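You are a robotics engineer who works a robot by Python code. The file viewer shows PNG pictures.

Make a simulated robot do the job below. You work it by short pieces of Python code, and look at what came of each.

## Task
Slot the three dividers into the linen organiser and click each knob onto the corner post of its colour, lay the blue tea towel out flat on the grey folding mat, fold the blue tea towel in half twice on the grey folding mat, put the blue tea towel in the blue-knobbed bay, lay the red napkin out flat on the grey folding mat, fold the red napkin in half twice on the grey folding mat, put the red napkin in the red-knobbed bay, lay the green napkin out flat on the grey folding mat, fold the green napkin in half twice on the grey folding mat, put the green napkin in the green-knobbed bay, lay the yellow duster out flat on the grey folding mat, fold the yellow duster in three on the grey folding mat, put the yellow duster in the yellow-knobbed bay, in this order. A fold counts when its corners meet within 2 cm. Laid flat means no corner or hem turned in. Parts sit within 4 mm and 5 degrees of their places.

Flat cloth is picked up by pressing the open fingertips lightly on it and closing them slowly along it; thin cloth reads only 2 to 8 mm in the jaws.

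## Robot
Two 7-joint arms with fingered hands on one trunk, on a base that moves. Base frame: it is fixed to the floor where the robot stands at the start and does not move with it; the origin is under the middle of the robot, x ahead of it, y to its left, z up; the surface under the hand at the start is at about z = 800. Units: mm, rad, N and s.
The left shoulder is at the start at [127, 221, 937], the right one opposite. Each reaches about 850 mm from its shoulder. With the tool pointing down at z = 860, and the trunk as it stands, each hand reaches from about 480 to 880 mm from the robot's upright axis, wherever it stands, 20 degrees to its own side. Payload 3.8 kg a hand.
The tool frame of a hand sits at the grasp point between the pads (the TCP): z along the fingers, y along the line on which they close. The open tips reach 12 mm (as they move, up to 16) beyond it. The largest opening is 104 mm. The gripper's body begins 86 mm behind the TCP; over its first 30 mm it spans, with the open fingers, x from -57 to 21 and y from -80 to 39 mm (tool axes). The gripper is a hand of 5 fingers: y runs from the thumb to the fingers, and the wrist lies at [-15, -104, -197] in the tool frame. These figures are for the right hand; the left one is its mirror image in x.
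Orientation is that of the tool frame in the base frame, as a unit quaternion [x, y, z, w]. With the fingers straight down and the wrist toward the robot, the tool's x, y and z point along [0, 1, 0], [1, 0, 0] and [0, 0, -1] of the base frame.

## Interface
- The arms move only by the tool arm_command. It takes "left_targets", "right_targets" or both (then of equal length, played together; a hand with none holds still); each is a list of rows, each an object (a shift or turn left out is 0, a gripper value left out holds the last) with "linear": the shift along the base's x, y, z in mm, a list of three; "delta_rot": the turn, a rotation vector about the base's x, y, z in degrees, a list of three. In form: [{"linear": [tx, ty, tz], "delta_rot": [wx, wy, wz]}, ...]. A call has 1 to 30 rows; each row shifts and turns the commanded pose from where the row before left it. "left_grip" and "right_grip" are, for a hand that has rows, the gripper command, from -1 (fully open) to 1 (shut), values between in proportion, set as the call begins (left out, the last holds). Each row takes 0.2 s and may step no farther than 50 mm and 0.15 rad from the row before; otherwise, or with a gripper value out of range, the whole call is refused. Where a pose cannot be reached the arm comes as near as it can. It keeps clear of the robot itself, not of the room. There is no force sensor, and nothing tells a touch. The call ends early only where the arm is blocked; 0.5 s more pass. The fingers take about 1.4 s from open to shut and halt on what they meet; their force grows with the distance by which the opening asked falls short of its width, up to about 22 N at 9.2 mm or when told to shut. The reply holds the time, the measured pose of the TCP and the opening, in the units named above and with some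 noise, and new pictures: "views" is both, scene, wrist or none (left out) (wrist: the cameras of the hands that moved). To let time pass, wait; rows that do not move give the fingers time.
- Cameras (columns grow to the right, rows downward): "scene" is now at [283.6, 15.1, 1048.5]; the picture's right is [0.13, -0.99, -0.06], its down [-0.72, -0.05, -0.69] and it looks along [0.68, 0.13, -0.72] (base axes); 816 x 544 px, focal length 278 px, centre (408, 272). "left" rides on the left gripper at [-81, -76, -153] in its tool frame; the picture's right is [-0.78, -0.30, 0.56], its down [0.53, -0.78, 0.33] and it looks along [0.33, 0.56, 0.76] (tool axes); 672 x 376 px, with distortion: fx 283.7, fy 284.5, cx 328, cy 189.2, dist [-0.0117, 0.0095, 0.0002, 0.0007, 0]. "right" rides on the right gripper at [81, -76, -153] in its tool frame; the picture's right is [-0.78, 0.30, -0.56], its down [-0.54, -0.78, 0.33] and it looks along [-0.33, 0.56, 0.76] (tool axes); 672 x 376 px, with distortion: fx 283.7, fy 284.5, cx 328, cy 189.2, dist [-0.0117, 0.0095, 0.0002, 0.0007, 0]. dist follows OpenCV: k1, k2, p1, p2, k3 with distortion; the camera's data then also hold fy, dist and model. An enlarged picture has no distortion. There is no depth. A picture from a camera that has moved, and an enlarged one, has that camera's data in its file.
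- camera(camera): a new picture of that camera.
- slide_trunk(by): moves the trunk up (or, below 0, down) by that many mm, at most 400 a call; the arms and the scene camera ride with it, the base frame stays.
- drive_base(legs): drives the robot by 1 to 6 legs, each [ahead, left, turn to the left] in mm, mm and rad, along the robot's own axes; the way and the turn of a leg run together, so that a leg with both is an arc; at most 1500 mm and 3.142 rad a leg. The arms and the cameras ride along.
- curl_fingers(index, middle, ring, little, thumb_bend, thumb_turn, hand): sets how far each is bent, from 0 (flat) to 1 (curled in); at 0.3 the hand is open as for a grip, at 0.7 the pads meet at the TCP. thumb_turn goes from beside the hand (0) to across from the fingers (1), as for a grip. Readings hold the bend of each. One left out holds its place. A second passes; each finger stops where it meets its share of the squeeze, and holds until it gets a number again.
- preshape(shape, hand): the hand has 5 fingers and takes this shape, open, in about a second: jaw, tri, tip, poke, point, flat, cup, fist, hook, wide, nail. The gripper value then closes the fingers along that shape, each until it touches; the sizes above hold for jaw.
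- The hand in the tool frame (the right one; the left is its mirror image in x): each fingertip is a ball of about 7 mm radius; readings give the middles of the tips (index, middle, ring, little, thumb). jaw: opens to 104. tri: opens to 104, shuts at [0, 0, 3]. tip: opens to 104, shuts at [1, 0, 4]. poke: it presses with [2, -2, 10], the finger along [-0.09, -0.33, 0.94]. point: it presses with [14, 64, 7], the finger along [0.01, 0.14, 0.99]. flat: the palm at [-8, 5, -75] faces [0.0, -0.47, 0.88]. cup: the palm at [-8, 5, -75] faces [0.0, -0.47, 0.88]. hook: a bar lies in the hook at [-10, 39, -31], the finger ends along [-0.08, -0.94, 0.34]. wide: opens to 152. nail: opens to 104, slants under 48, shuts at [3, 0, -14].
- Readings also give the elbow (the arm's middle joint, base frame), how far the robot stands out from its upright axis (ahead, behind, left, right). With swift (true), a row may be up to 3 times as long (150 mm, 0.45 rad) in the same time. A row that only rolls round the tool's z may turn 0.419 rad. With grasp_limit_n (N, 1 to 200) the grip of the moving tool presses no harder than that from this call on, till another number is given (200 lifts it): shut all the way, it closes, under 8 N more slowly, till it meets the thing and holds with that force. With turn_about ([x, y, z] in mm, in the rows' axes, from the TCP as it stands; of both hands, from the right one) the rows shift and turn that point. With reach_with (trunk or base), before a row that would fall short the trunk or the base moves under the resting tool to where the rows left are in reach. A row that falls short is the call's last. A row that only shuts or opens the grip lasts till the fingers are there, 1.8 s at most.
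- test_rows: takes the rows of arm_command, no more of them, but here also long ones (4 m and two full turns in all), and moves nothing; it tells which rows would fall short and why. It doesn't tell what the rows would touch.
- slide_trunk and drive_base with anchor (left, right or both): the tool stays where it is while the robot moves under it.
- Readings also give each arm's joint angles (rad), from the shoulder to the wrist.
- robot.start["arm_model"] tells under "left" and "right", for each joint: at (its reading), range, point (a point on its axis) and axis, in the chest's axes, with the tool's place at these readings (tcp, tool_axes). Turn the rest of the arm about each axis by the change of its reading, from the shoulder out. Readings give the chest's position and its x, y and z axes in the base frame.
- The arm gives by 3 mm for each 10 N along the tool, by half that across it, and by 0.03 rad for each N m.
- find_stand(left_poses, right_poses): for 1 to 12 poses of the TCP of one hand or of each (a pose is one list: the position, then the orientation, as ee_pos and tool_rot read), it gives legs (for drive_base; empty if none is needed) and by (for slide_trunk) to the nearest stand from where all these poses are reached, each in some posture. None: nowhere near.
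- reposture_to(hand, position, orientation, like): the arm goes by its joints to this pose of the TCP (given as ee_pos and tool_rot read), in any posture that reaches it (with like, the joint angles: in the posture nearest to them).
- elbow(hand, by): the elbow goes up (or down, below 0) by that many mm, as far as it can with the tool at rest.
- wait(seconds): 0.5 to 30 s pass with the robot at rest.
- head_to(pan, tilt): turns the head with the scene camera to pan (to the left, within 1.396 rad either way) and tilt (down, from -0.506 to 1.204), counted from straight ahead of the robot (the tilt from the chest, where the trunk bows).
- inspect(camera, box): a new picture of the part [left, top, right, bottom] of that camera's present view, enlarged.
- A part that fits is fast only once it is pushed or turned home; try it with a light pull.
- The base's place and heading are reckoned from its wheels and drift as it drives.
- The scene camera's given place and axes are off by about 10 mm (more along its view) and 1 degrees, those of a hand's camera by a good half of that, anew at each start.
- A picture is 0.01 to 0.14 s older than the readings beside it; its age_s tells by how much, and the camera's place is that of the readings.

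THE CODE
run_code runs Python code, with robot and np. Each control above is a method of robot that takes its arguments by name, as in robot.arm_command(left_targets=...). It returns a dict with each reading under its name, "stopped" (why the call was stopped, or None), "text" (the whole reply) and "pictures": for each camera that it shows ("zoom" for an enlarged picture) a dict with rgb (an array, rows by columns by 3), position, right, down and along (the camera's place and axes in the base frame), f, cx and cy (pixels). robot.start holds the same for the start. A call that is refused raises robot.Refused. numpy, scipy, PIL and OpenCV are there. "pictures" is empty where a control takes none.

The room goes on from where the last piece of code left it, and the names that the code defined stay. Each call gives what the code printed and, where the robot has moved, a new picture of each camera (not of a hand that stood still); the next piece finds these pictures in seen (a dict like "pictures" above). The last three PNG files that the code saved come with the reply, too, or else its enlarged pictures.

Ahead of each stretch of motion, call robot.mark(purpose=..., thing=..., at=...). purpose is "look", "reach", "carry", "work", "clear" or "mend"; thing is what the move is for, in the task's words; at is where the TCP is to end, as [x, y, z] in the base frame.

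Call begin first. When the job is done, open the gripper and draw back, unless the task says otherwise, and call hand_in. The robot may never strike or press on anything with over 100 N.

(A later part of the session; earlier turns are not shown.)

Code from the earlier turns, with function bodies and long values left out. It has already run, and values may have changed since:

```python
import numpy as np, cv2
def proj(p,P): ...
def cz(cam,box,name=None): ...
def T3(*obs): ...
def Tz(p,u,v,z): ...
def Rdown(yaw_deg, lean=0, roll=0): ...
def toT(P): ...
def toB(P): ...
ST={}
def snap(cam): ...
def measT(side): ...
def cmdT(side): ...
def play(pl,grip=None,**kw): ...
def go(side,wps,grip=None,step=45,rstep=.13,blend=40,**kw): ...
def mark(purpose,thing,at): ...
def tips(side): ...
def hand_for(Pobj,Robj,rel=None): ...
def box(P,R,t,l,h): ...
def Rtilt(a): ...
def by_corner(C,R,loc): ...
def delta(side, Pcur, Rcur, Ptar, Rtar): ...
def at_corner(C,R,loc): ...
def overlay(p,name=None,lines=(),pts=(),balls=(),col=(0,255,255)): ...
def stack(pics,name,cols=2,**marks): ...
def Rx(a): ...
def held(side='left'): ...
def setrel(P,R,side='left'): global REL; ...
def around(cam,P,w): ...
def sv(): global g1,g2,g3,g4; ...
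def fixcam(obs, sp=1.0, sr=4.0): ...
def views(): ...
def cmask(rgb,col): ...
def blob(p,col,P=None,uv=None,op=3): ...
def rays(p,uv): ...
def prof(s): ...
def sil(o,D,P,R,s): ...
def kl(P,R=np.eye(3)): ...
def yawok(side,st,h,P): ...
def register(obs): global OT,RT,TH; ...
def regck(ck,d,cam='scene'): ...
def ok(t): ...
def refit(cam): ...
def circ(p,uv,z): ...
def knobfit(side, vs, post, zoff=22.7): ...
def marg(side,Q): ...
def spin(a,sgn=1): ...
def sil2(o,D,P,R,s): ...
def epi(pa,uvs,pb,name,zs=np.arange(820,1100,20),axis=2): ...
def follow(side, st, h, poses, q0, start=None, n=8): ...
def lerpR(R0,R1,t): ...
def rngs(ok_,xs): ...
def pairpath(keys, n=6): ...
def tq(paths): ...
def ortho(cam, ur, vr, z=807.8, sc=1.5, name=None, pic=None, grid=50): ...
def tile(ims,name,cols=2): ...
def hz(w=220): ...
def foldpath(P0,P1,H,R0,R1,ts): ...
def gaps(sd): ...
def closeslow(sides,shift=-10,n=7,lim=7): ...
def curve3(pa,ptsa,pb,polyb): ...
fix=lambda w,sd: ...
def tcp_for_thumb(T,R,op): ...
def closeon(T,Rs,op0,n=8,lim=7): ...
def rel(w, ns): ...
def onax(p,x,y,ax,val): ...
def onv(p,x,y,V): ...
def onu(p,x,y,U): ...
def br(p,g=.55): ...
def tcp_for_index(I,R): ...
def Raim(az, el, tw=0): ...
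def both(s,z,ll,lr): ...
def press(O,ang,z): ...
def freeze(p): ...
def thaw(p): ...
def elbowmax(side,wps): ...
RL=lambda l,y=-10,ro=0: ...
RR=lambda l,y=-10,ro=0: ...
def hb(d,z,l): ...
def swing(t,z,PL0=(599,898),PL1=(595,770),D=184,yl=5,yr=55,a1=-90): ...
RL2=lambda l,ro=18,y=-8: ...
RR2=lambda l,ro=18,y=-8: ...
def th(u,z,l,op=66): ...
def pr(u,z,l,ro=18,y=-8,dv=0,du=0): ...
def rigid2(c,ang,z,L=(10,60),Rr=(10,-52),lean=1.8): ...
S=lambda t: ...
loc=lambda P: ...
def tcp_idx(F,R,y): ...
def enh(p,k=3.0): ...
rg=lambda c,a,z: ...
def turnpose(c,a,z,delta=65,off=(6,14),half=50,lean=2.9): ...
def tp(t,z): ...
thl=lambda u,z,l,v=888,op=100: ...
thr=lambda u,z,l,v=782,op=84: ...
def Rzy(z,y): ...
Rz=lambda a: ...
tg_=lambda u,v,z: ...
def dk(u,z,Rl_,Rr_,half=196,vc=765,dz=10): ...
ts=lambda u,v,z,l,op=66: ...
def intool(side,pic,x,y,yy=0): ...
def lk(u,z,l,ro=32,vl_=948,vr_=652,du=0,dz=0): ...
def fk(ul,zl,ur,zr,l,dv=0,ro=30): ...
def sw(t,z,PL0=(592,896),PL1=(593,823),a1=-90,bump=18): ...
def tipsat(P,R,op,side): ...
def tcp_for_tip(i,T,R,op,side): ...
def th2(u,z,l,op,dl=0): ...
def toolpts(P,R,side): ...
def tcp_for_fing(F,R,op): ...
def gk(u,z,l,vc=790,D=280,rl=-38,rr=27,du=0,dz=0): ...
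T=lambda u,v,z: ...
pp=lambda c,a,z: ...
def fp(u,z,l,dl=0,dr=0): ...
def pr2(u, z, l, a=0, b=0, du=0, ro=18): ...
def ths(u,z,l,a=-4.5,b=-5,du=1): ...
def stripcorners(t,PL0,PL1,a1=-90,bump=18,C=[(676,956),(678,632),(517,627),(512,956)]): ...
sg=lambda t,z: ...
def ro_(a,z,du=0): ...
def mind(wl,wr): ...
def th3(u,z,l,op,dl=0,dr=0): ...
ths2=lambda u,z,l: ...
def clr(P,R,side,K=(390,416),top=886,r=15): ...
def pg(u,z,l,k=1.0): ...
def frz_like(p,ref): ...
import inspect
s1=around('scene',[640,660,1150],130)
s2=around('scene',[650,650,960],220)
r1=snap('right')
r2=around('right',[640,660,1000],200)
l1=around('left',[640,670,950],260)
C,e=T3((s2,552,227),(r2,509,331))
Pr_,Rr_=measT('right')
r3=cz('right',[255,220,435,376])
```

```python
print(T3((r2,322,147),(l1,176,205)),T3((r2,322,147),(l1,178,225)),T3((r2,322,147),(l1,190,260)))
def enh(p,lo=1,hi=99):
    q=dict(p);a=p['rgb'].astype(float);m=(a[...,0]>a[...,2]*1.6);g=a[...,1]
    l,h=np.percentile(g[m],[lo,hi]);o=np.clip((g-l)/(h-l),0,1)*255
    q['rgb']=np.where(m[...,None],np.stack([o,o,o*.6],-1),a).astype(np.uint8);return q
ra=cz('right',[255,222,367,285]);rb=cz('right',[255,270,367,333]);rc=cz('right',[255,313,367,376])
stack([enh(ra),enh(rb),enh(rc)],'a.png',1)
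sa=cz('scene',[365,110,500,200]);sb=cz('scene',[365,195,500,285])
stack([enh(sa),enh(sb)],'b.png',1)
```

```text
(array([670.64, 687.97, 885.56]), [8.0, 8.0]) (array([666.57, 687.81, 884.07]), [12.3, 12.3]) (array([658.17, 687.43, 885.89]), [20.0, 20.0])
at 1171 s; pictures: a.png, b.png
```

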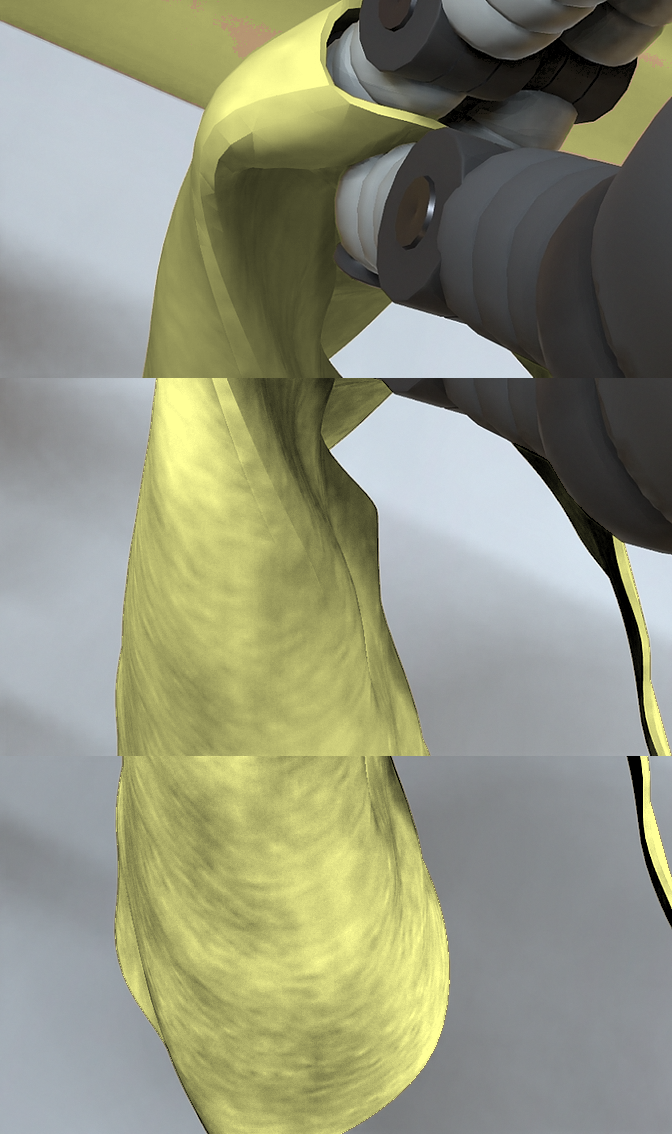

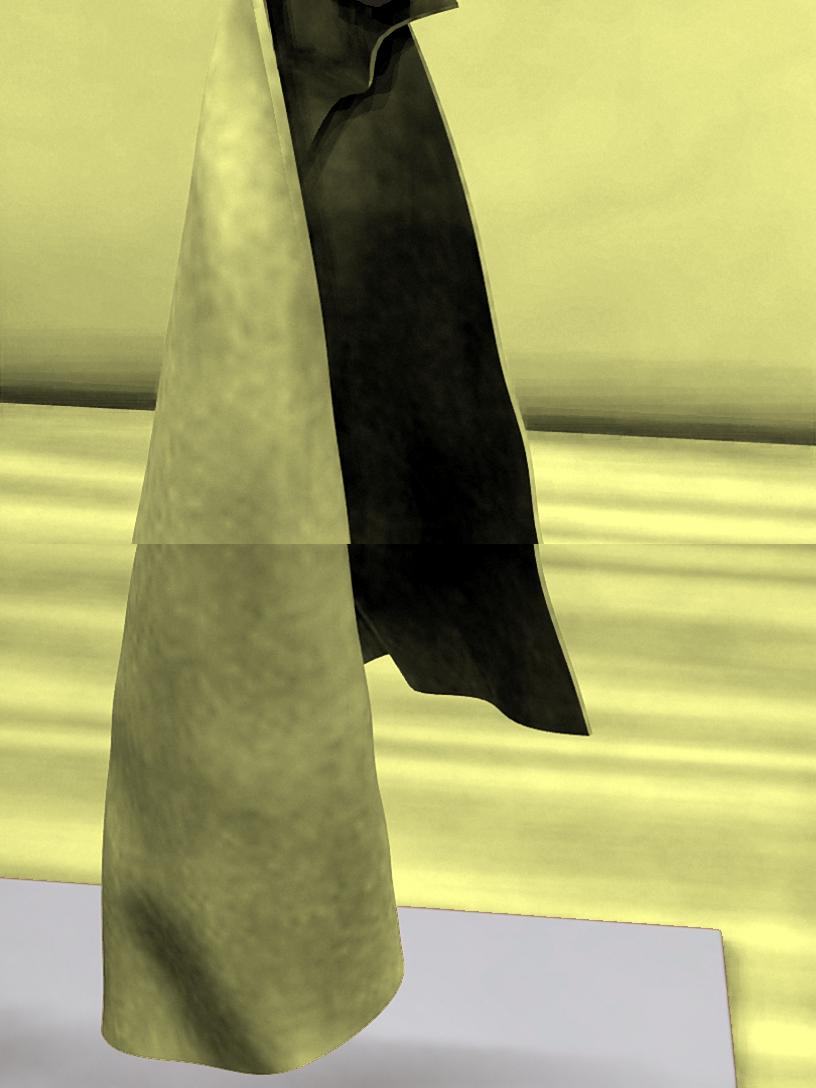

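```python
print(ST['right_joints'] if 'right_joints' in ST else [k for k in ST])
for P in ([640,650,1178],[700,650,1175],[750,650,1170]):
  for y,l,ro in [(60,0,-30),(80,0,-45),(80,15,-20),(90,0,-55),(100,10,-30)]:
    R=Rdown(y,l,ro);P0,R0=cmdT('right')
    W=[(P0+(np.array(P)-P0)*t,lerpR(R0,R,t)) for t in (.25,.5,.75,1)]
    print(P,y,l,ro,tq({'right':W}))
```

```text
['stopped', 'clock', 'left_ee_pos', 'left_tool_rot', 'left_opening', 'left_shape', 'left_bend', 'left_fingertips', 'left_joint angles', 'left_elbow', 'right_ee_pos', 'right_tool_rot', 'right_opening', 'right_shape', 'right_bend', 'right_fingertips', 'right_joint angles', 'right_elbow', 'trunk travel left (down, up)', 'robot x, y, heading', 'stands out', 'chest position', 'chest axes', 'head pan, tilt', "left joints allow a turn about the tool's z of", 'left hand out of reach, approached as far as the arm can', "right joints allow a turn about the tool's z of", 'taken']
[640, 650, 1178] 60 0 -30 every row is in reach
[640, 650, 1178] 80 0 -45 every row is in reach
[640, 650, 1178] 80 15 -20 every row is in reach
[640, 650, 1178] 90 0 -55 every row is in reach
[640, 650, 1178] 100 10 -30 every row is in reach
[700, 650, 1175] 60 0 -30 every row is in reach
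[700, 650, 1175] 80 0 -45 every row is in reach
[700, 650, 1175] 80 15 -20 every row is in reach
[700, 650, 1175] 90 0 -55 every row is in reach
[700, 650, 1175] 100 10 -30 every row is in reach
[750, 650, 1170] 60 0 -30 every row is in reach
[750, 650, 1170] 80 0 -45 every row is in reach
[750, 650, 1170] 80 15 -20 every row is in reach
[750, 650, 1170] 90 0 -55 every row is in reach
[750, 650, 1170] 100 10 -30 every row is in reach
at 1171 s; pictures: scene
```

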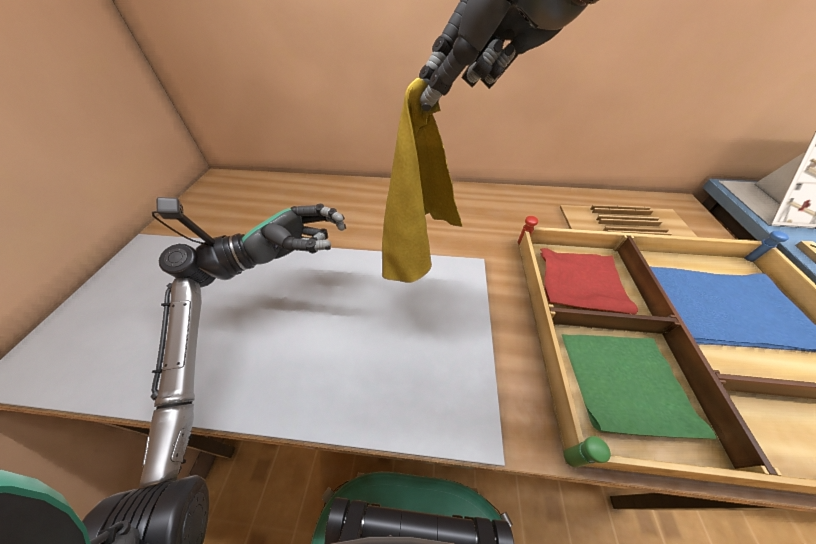

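```python
P=np.array([745,645,1182.]);R=Rdown(82,8,-42)
print(toolpts(P,R,'right'),toT(snap('scene')['position']))
mark('work','yellow duster',P)
r=go('right',[(P,R)],step=25,rstep=.11)
print(gaps('right'))
s=around('scene',[740,660,1010],330);l=snap('left')
stack([s,l],'a.png',2)
```

```text
{'cam': array([ 572.,  585., 1230.]), 'wrist': array([ 608.,  538., 1322.]), 'ring': array([ 748.,  646., 1246.]), 'thenar': array([ 692.,  584., 1221.])} [ 309.53  639.08 1278.47]
[12.3 11.8]
at 1175 s; pictures: scene, right, a.png
```

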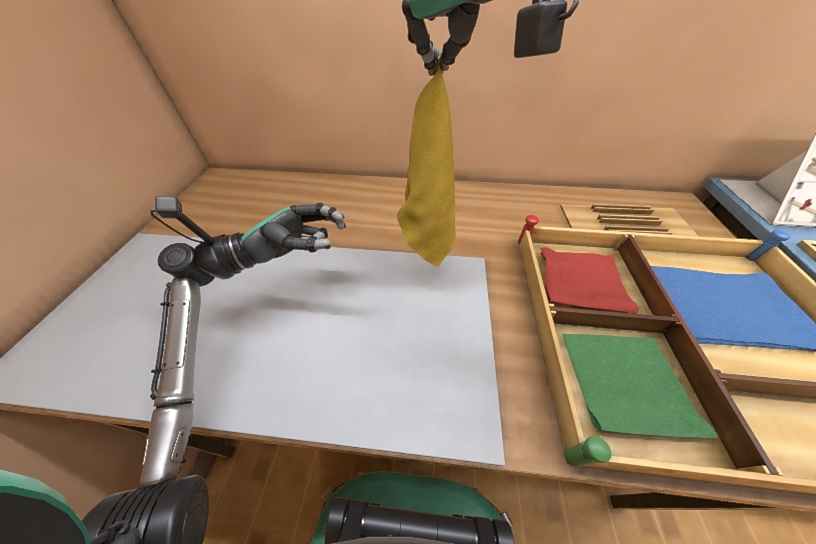

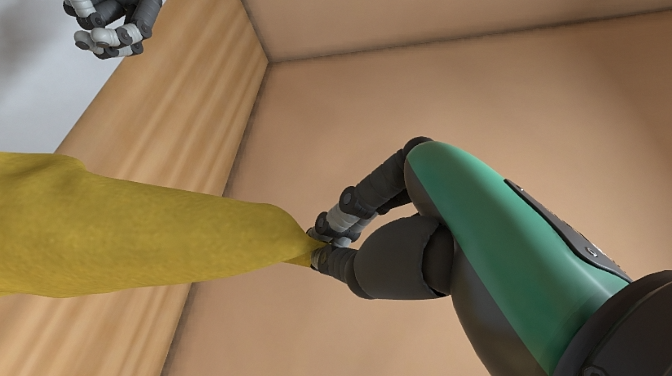

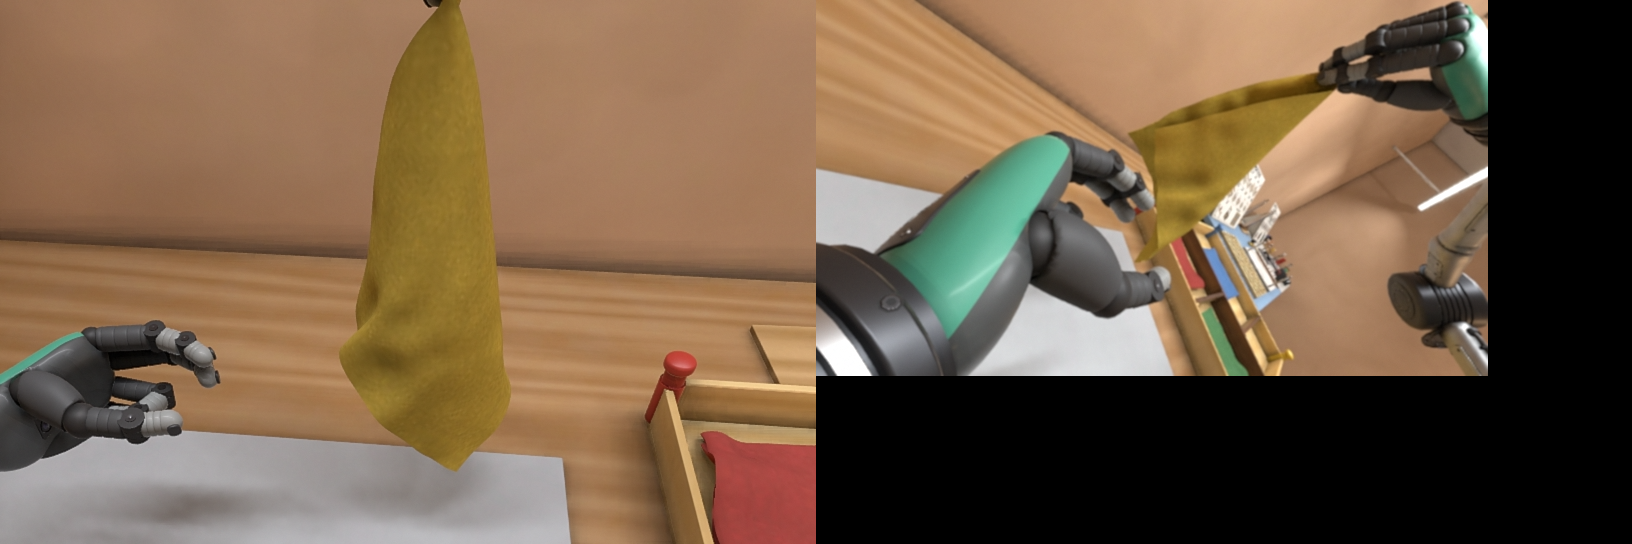

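```python
l1=cz('left',[285,40,545,186]);l2=cz('left',[270,115,440,211]);l3=cz('left',[270,185,440,281])
stack([br(l1,.75),br(l2,.75),br(l3,.75)],'a.png',1)
s1=cz('scene',[370,50,505,140]);s2=cz('scene',[360,180,495,270]);stack([br(s1,.75),br(s2,.75)],'b.png',2)
```

```text
at 1179 s; pictures: a.png, b.png
```

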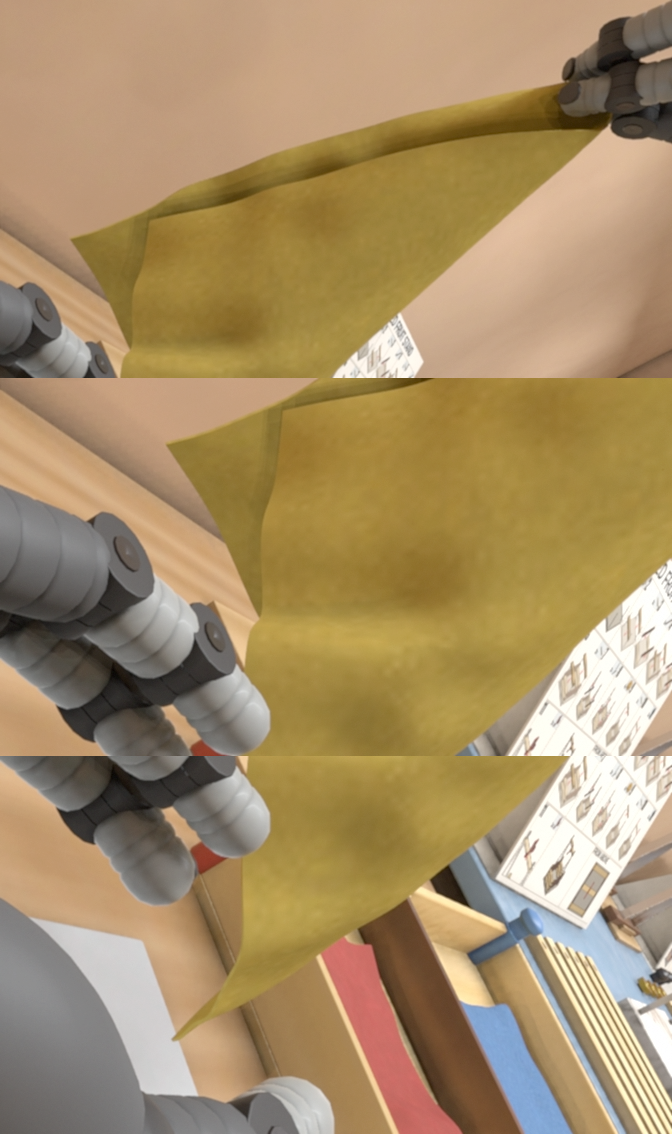

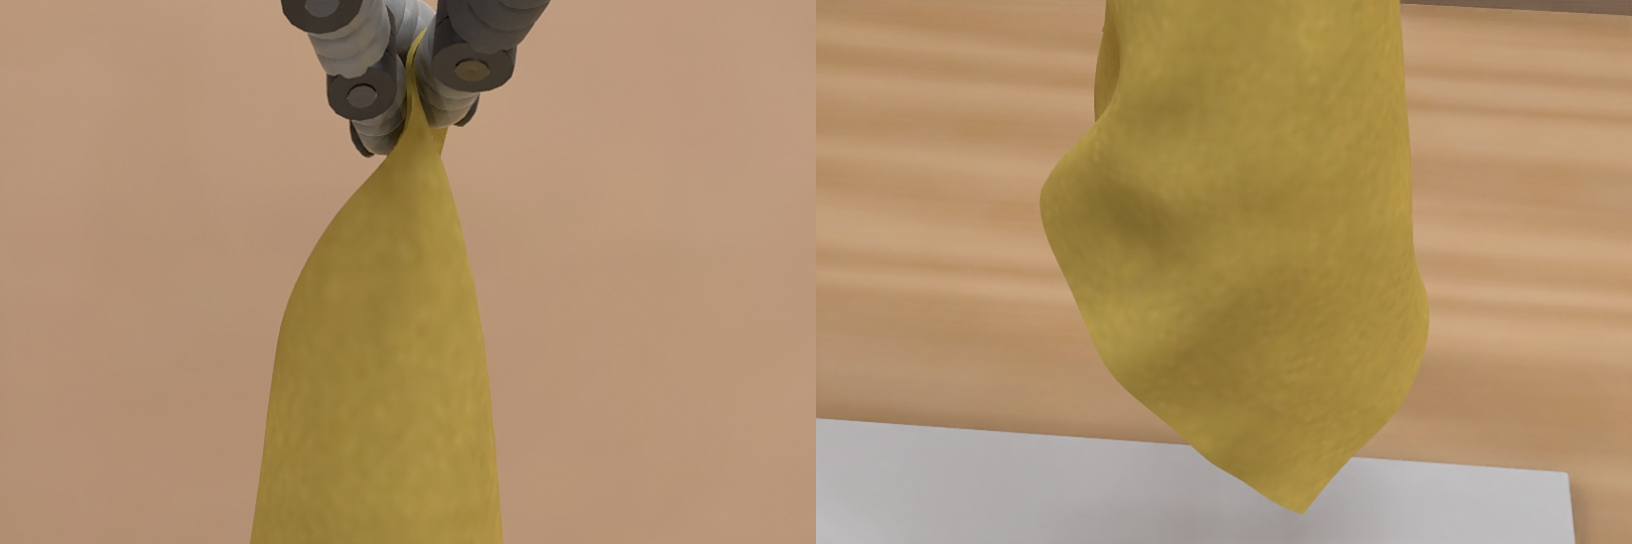

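```python
B,e=T3((s2,486,513),(l3,173,284));Pr_,Rr_=measT('right');print('B',B,e,np.linalg.norm(B-Pr_),Pr_)
for v in (660,670,680,690,700,710):
    X=onv(l2,283,30,v);print('A',X.round(1),round(np.linalg.norm(X-Pr_)),proj(s2,toB(X)).round())
for v in (600,620,640,660):
    X=onv(l2,167,65,v);print('C',X.round(1),round(np.linalg.norm(X-Pr_)),proj(s2,toB(X)).round())
h=curve3(s2,[(440,488),(380,450),(300,375),(260,295),(225,200)],l3,[(173,284),(215,240),(240,200),(245,130),(248,20),(250,0)])
h=curve3(s2,[(260,295),(235,240),(225,200)],l2,[(250,376),(247,280),(260,240),(262,160),(275,90),(283,30)])
print(toT(l2['position']))
```

```text
B [687.34 615.29 860.2 ] [1.2, 1.2] 328.3240125451677 [ 743.75  646.83 1182.1 ]
A [816.5 660.  993. ] 203 [[393. -63.]]
A [808.8 670.  994.9] 199 [[360. -57.]]
A [801.2 680.  996.9] 197 [[327. -52.]]
A [793.5 690.  998.8] 195 [[293. -46.]]
A [ 785.8  700.  1000.8] 194 [[259. -41.]]
A [ 778.1  710.  1002.7] 193 [[223. -35.]]
C [883.9 600.  929.6] 293 [[557.   9.]]
C [867.4 620.  936.3] 276 [[504.  14.]]
C [850.9 640.  943. ] 262 [[449.  20.]]
C [834.4 660.  949.7] 250 [[391.  26.]]
(440, 488) [  0. 189. 268.] [684.1 631.2 875.9]
(380, 450) [  0. 208. 247.] [680.5 651.1 895.4]
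(300, 375) [  0. 240. 194.] [681.7 676.6 924.2]
(260, 295) [  0. 246. 112.] [697.5 690.4 941.4]
(225, 200) [  0. 249.   8.] [718.5 703.2 959.7]
(260, 295) [  2. 250. 376.] [698.7 690.4 942.7]
(235, 240) [  0. 248. 328.] [708.8 699.1 952.7]
(225, 200) [  0. 247. 284.] [718.8 703.3 959.3]
[ 579.68  968.22 1052.85]
at 1179 s; pictures: none, as the robot has not moved
```

```python
print(ST["right joints allow a turn about the tool's z of"],ST['right_joint angles'],ST['right_elbow'])
print([(j['range']) for j in robot.start['arm_model']['right']['joints']] if 'joints' in robot.start['arm_model']['right'] else robot.start['arm_model']['right'])
P0,R0=cmdT('right')
for P in ([700,620,1182],[745,600,1182]):
  for y,l,ro in [(120,0,-30),(135,0,-30),(150,0,-30),(165,0,-30),(150,20,-20),(150,-20,-20),(180,20,-20)]:
    R=Rdown(y,l,ro)
    W=[(P0+(np.array(P)-P0)*t,lerpR(R0,R,t)) for t in (.25,.5,.75,1)]
    print(P,y,l,ro,tq({'right':W}))
P0,R0=cmdT('left')
for y,l,ro in [(-30,0,-90),(-45,0,-90),(-60,0,-90),(-60,0,-60),(-75,0,-50)]:
    R=Rdown(y,l,ro);P=[740,700,1000]
    W=[(P0+(np.array(P)-P0)*t,lerpR(R0,R,t)) for t in (.25,.5,.75,1)]
    print('L',y,l,ro,tq({'left':W}))
```

```text
[2.094, -2.618] [1.874, 0.565, -1.271, 1.689, 1.33, -0.977, -0.401] [521.9, 134.7, 1199.4]
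{'at': [2.20487, 0.74997, -0.87703, 1.82684, -1.80554, 2.00765, -2.22896], 'range': [[-1.15192, 2.96706], [-0.40143, 2.56563], [-2.56563, 2.56563], [0.03491, 2.51327], [-2.86234, 2.86234], [-2.00713, 2.00713], [-3.00197, 3.00197]], 'point': [[39.6, -152.1, 0.1], [39.6, -221.1, 0.1], [91.2, -280.8, 38.1], [212.9, -403.5, 151.2], [218.8, -343.6, 242.1], [194.8, -183.7, 395.7], [243.1, -183.7, 369.5]], 'axis': [[0.0, -1.0, 0.0], [0.5928, 0.0, -0.8054], [0.5893, -0.6816, 0.4337], [-0.8067, -0.468, 0.3608], [-0.1077, 0.7169, 0.6888], [-0.3775, 0.6115, -0.6954], [0.8789, 0.0002, -0.4769]], 'slides': [False, False, False, False, False, False, False], 'tcp': [371.7, -168.7, 259.6], 'tool_axes': [[-0.0002, 1.0, -0.0001], [0.9099, 0.0003, 0.4149], [0.4149, 0.0, -0.9099]]}
[700, 620, 1182] 120 0 -30 every row is in reach
[700, 620, 1182] 135 0 -30 every row is in reach
[700, 620, 1182] 150 0 -30 every row is in reach
[700, 620, 1182] 165 0 -30 every row is in reach
[700, 620, 1182] 150 20 -20 right hand would fall short: row 4 (row 4: joint 6 at its end (1 is at the shoulder); short by 4.0 mm and 0.122 rad; no clear posture reaches the last pose from here; it 
[700, 620, 1182] 150 -20 -20 every row is in reach
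[700, 620, 1182] 180 20 -20 right hand would fall short: row 3, 4 (row 3: joint 6 at its end (1 is at the shoulder); short by 4.0 mm and 0.175 rad; no clear posture reaches the last pose from here; 
[745, 600, 1182] 120 0 -30 every row is in reach
[745, 600, 1182] 135 0 -30 every row is in reach
[745, 600, 1182] 150 0 -30 every row is in reach
[745, 600, 1182] 165 0 -30 right hand would fall short: row 4 (row 4: joint 6 at its end (1 is at the shoulder); short by 7.0 mm and 0.244 rad; no clear posture reaches the last pose from here; it 
[745, 600, 1182] 150 20 -20 right hand would fall short: row 4 (row 4: the arm is stretched; short by 11.0 mm and 0.332 rad; no clear posture reaches the last pose from here; it does with the base 2
[745, 600, 1182] 150 -20 -20 every row is in reach
[745, 600, 1182] 180 20 -20 right hand would fall short: row 3, 4 (row 3: the arm is stretched; short by 8.0 mm and 0.314 rad; no clear posture reaches the last pose from here; it does with the base
L -30 0 -90 every row is in reach
L -45 0 -90 every row is in reach
L -60 0 -90 left hand would fall short: row 4 (row 4: the arm is stretched; short by 31.0 mm and 0.192 rad; the last pose is in reach with the trunk moved by -200.0 mm; with reach_wi
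L -60 0 -60 left hand would fall short: row 4 (row 4: the arm is stretched; short by 12.0 mm and 0.087 rad; the last pose is in reach with the trunk moved by -50.0 mm; with reach_wit
L -75 0 -50 left hand would fall short: row 4 (row 4: the arm is stretched; short by 29.0 mm and 0.262 rad; the last pose is in reach with the trunk moved by -150.0 mm; with reach_wi
at 1179 s; pictures: scene
```

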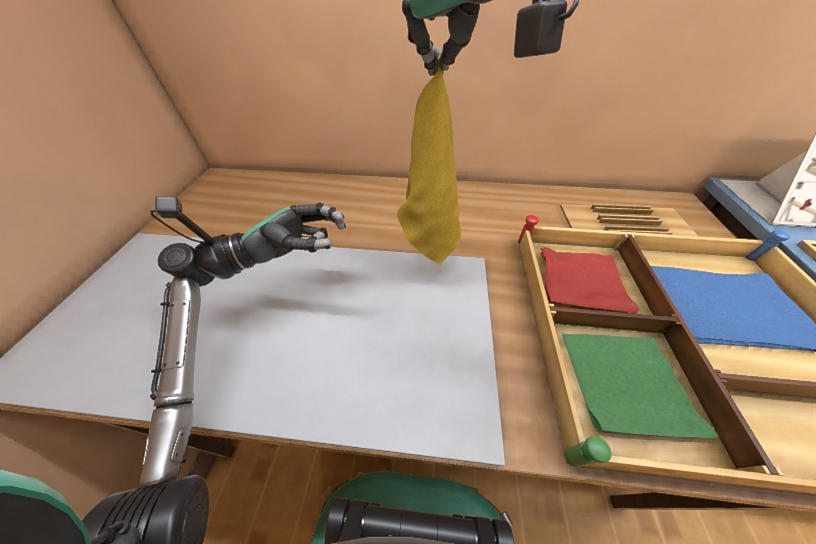

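```python
P=np.array([680,640,1182.]);R=Rdown(152,-8,-36)
P0,R0=cmdT('right');print(tq({'right':[(P0+(P-P0)*t,lerpR(R0,R,t)) for t in (.25,.5,.75,1)]}))
mark('work','yellow duster',P)
r=go('right',[(P,R)],step=25,rstep=.10)
print(gaps('right'))
s=around('scene',[680,660,1010],330);l=snap('left')
stack([s,l],'a.png',2)
```

```text
every row is in reach
[12.3 11.8]
at 1184 s; pictures: scene, right, a.png
```

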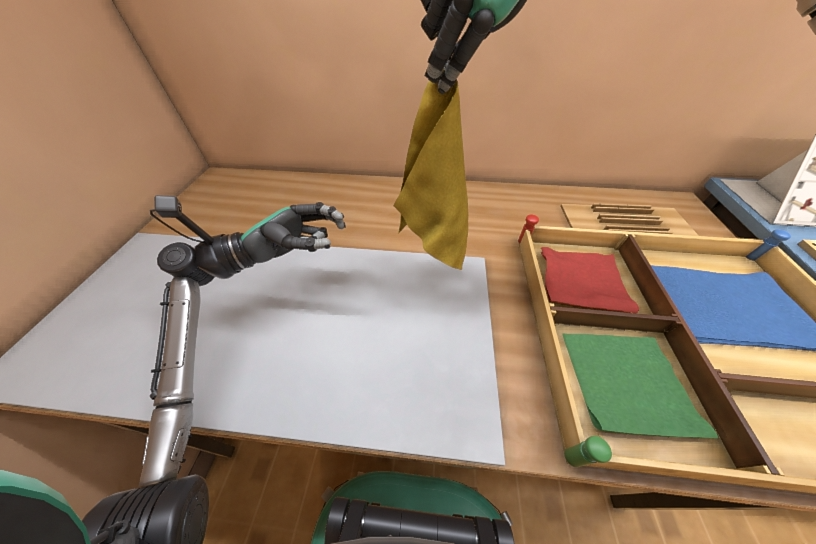

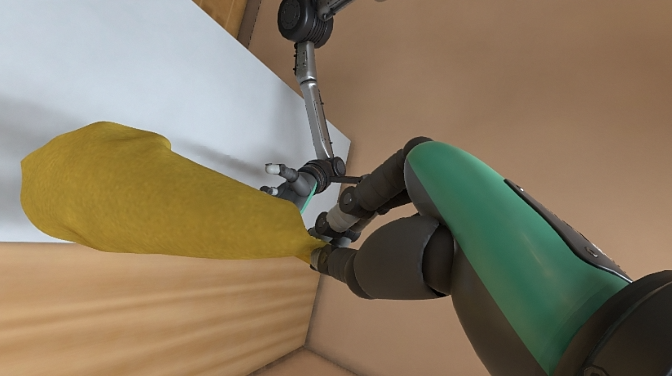

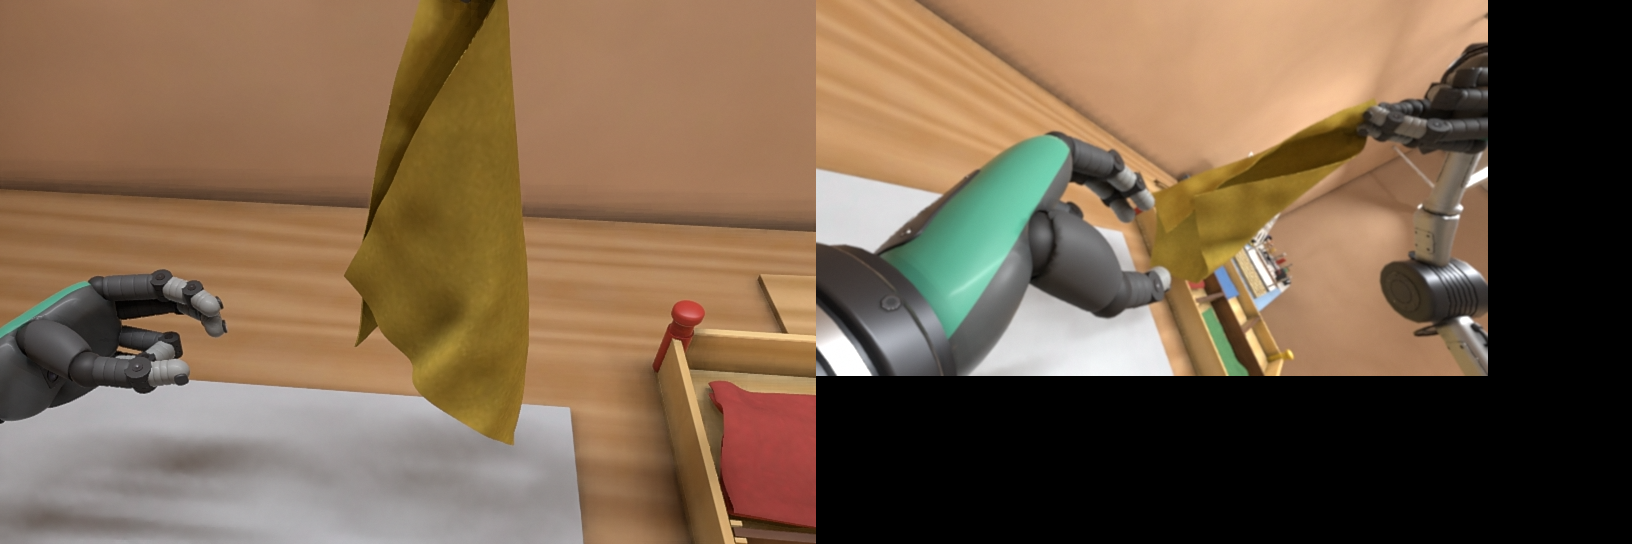

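```python
s2=cz('scene',[355,165,490,255]);l2=cz('left',[320,155,460,233]);l3=cz('left',[320,200,470,284])
stack([br(s2,.75),br(l2,.75),br(l3,.75)],'a.png',2)
```

```text
at 1184 s; pictures: a.png
```

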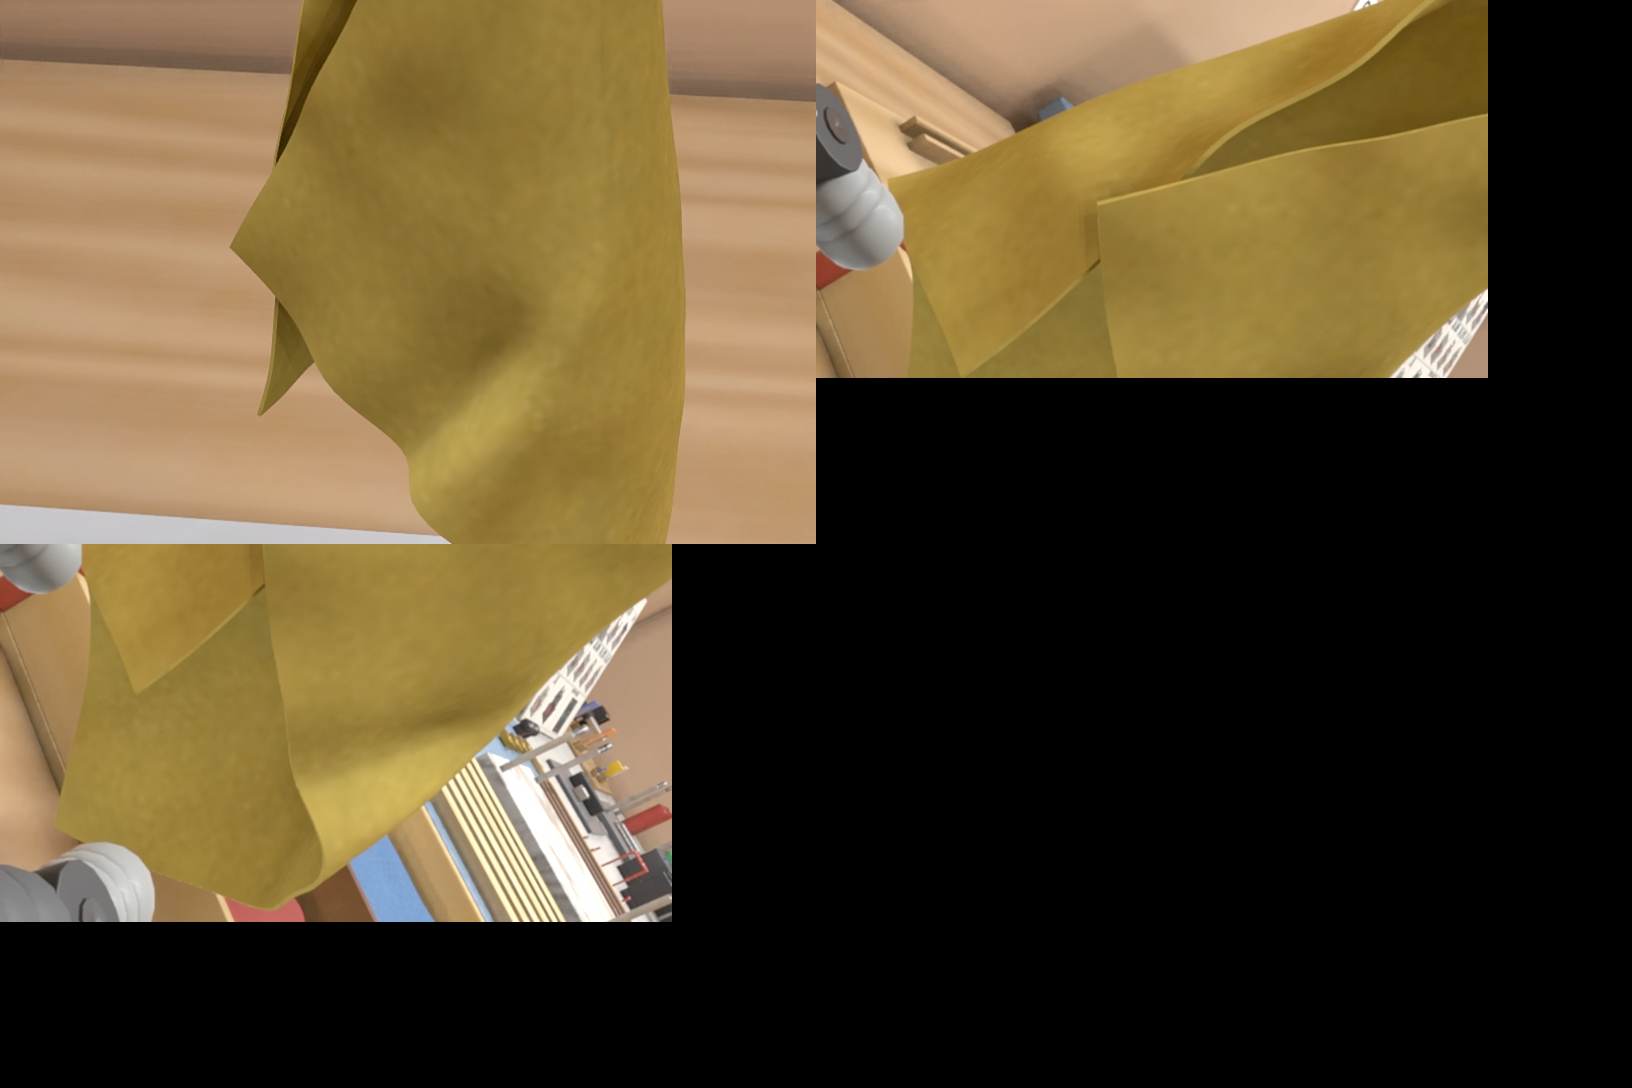

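```python
A,e=T3((s2,230,246),(l2,282,203));print('A',A,e)
C,e=T3((s2,260,415),(l3,137,148));print('C',C,e)
Pr_=measT('right')[0];print(np.linalg.norm(A-Pr_),np.linalg.norm(C-Pr_))
print('hem DA');h1=curve3(s2,[(255,200),(280,155),(315,80),(355,5)],l2,[(282,203),(370,180),(470,153),(560,138),(672,115)])
print('hem AB');h2=curve3(s2,[(255,272),(280,300),(315,360),(360,408),(405,455),(415,505)],l3,[(262,0),(268,70),(280,150),(293,230),(320,295),(318,335),(275,365)])
print('C hem');h3=curve3(l2,[(215,315),(283,262),(380,165),(430,125),(530,70)],s2,[(260,415),(271,370),(276,300),(275,170),(292,70),(302,0)])
print('C flap outer',[onv(l2,*q,690).round() for q in [(75,180),(200,130),(280,100),(400,62)]])
```

```text
A [ 681.43  703.79 1000.77] [0.9, 0.9]
C [666.13 695.25 954.82] [0.7, 0.7]
193.13689149766037 234.87730257904528
hem DA
(255, 200) [  0. 382. 177.] [ 677.6  695.9 1019.7]
(280, 155) [  0. 462. 155.] [ 675.5  688.7 1035. ]
(315, 80) [  0. 597. 130.] [ 668.9  679.  1060.2]
(355, 5) [  3. 672. 115.] [ 668.4  669.2 1076.7]
hem AB
(255, 272) [  0. 263.  12.] [678.5 696.8 996.1]
(280, 300) [  0. 266.  47.] [673.3 689.5 991.3]
(315, 360) [  0. 276. 123.] [659.4 678.5 982.8]
(360, 408) [  0. 285. 180.] [649.7 665.4 975.3]
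(405, 455) [  0. 293. 230.] [640.6 652.4 968.1]
(415, 505) [  0. 320. 297.] [624.1 648.6 965.9]
C hem
(215, 315) [  0. 272. 358.] [670.8 691.9 973. ]
(283, 262) [  0. 276. 295.] [674.3 690.7 991.9]
(380, 165) [  0. 275. 192.] [ 681.8  691.1 1019.8]
(430, 125) [  0. 280. 141.] [ 684.5  689.8 1032.9]
(530, 70) [  0. 293.  61.] [ 685.   686.1 1055.4]
C flap outer [array([718., 690., 956.]), array([712., 690., 988.]), array([ 708.,  690., 1008.]), array([ 700.,  690., 1034.])]
at 1184 s; pictures: none, as the robot has not moved
```

```python
RLh=Rdown(-6,0,-98);Tq=np.array([662.5,691.5,1008.]);op=22
Pg=tcp_for_thumb(Tq,RLh,op);Ppre=Pg-RLh[:,2]*45
print(Pg,Ppre,tq({'left':[(Ppre,RLh),(Pg,RLh)]}))
mark('reach','second corner of the yellow duster',Ppre)
r=go('left',[(Ppre,RLh)],grip=op,step=25)
s2=cz('scene',[340,165,475,255]);l2=cz('left',[290,170,440,254])
stack([br(s2,.75),br(l2,.75)],'a.png',2);print(gaps('left'),measT('left')[0])
```

```text
[ 681.18  692.23 1007.62] [ 685.84  736.54 1001.36] every row is in reach
[38.7 37.2] [ 686.69  734.57 1003.1 ]
at 1186 s; pictures: scene, left, a.png
```

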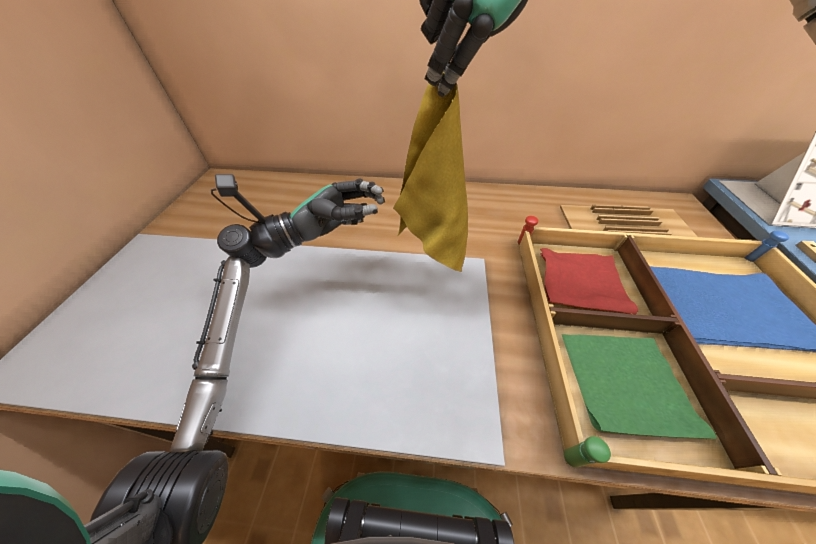

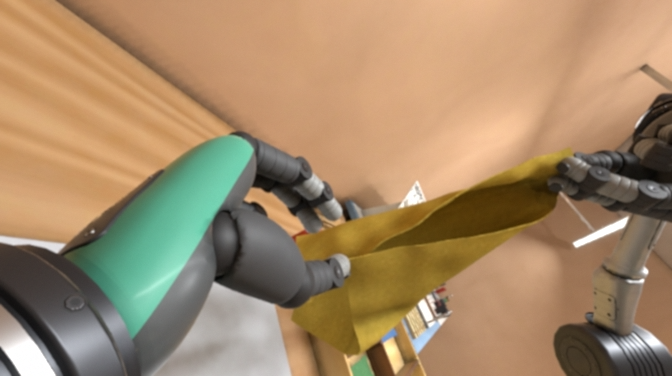

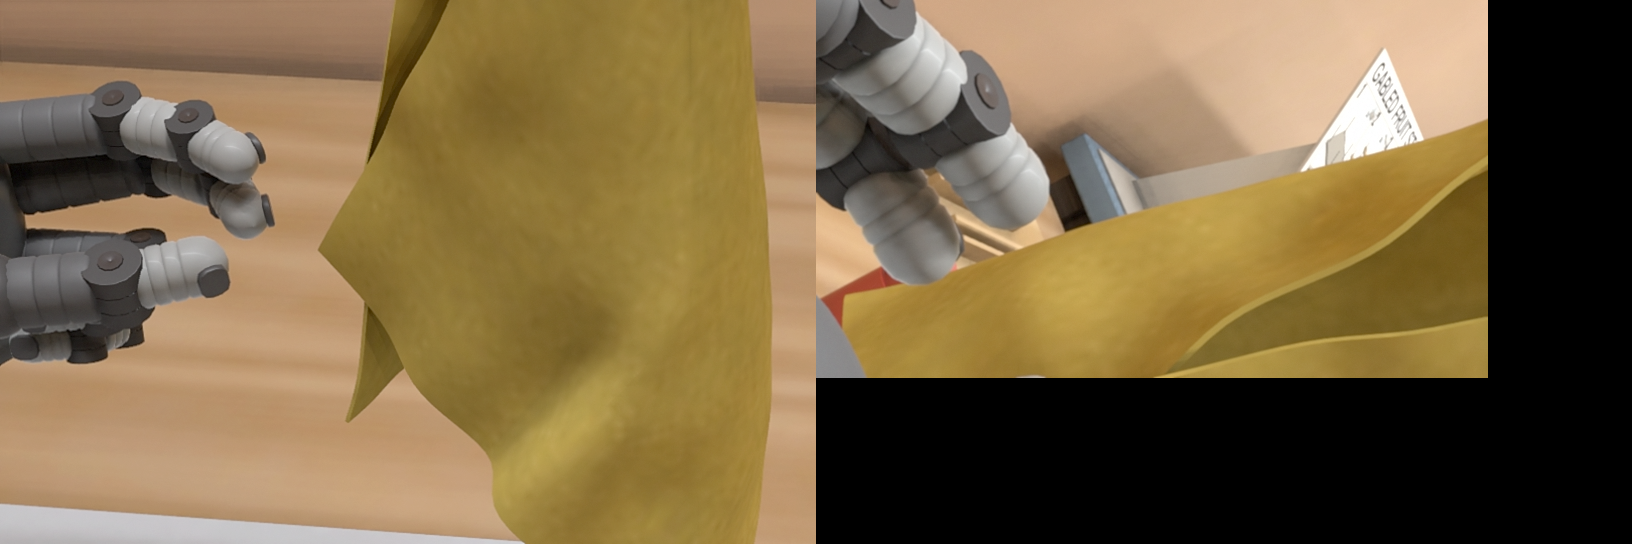

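```python
l2=cz('left',[305,215,425,282]);stack([br(l2,.75)],'a.png',1)
print(np.round([toT(t) for t in tips('left')],1))
print([ (proj(s2,t)[0].round(),proj(l2,t)[0].round()) for t in tips('left')[[0,1,4]]])
print(onu(s2,318,250,681.4),proj(l2,toB(onu(s2,318,250,681.4))))
```

```text
[[ 705.4  729.2 1012.2]
 [ 703.8  727.1  995. ]
 [ 684.2  787.3  970.4]
 [ 685.3  791.1  959.1]
 [ 668.1  733.7 1003.2]]
[(array([241., 165.]), array([163., -10.])), (array([252., 222.]), array([61., 65.])), (array([203., 274.]), array([190., 294.]))]
[ 681.4   704.6  1003.25] [[239.12 218.99]]
at 1186 s; pictures: a.png
```

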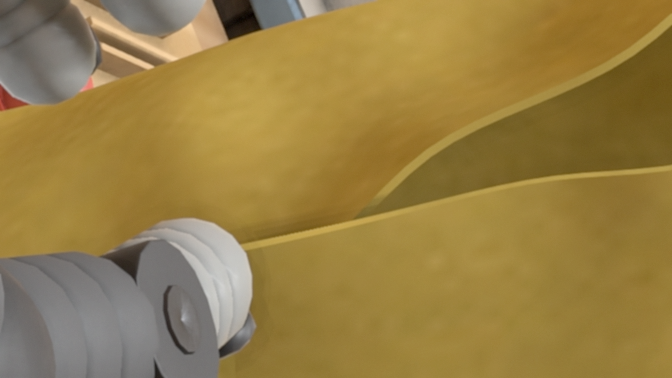

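```python
print(T3((s2,318,250),(l2,228,248)))
Pg2=Pg+[-3.5,2,-1]
mark('reach','second corner of the yellow duster',Pg2)
r=go('left',[(Pg2,RLh)],step=15)
s2=cz('scene',[350,165,470,245]);l2=cz('left',[295,205,425,278])
stack([br(s2,.75),br(l2,.75)],'a.png',2);print(np.round([toT(t) for t in tips('left')],1))
```

```text
(array([ 679.68,  704.7 , 1002.02]), [2.0, 2.0])
[[ 696.2  688.2 1017.2]
 [ 694.5  686.1 1000. ]
 [ 675.   746.3  975.4]
 [ 676.   750.1  964.1]
 [ 658.8  692.7 1008.2]]
at 1187 s; pictures: scene, left, a.png
```

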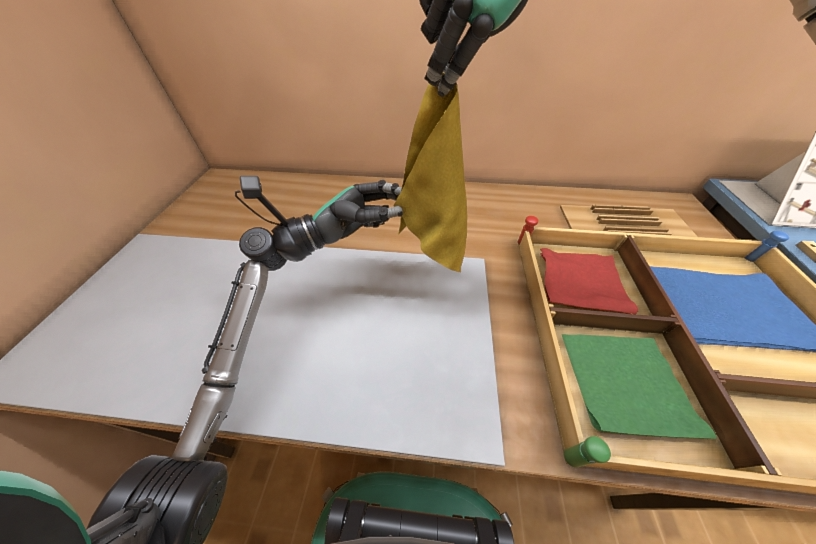

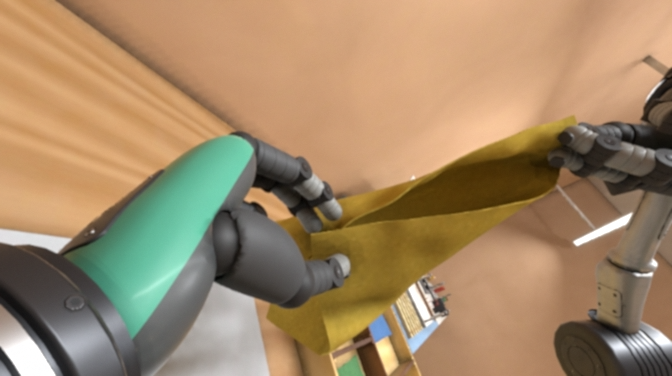

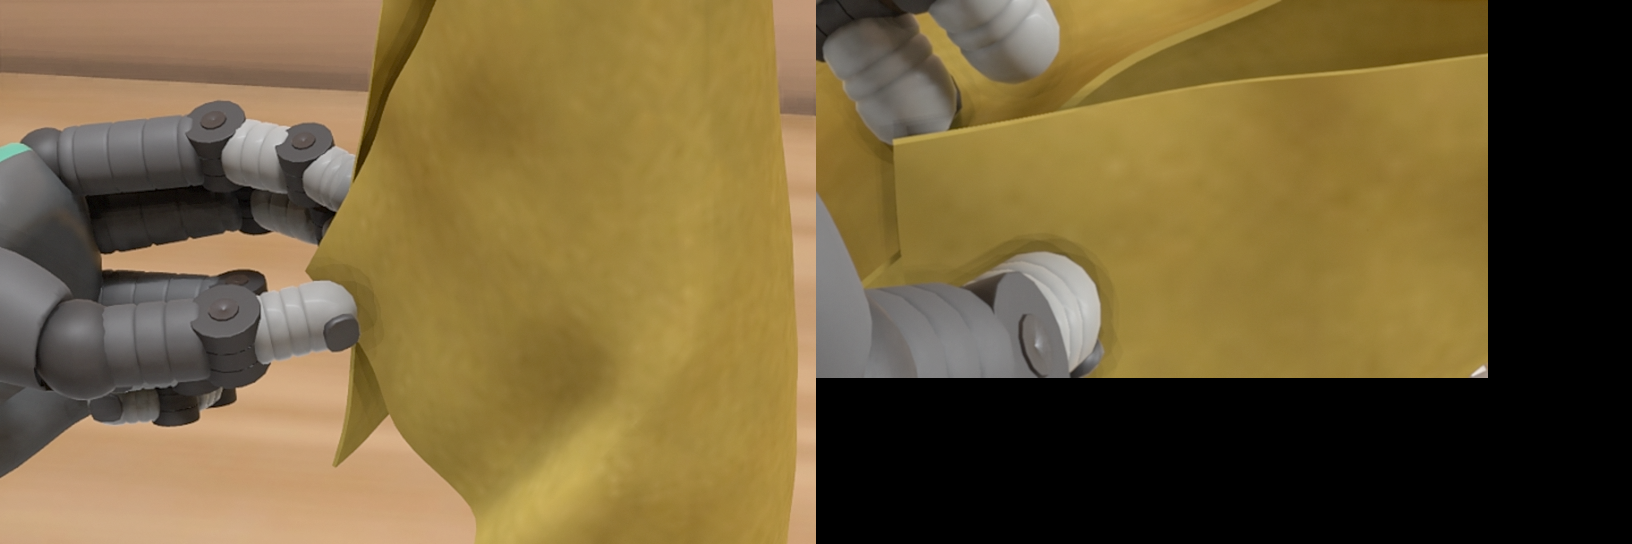

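```python
W=[([673,700.5,1006.6],RLh),([662,701.5,1006.6],RLh),([655,695,1006.6],RLh)]
mark('reach','second corner of the yellow duster',W[-1][0])
r=play({'left':[(np.array(p),R) for p,R in W]},{'left':14})
s2=cz('scene',[350,165,470,245]);l2=cz('left',[295,200,425,273])
stack([br(s2,.75),br(l2,.75)],'a.png',2);print(np.round([toT(t) for t in tips('left')],1))
```

```text
[[ 668.4  692.2 1015.4]
 [ 669.9  688.6  998.1]
 [ 653.4  747.2  973.6]
 [ 654.3  751.   962.2]
 [ 643.6  694.1 1006.9]]
at 1189 s; pictures: scene, left, a.png
```

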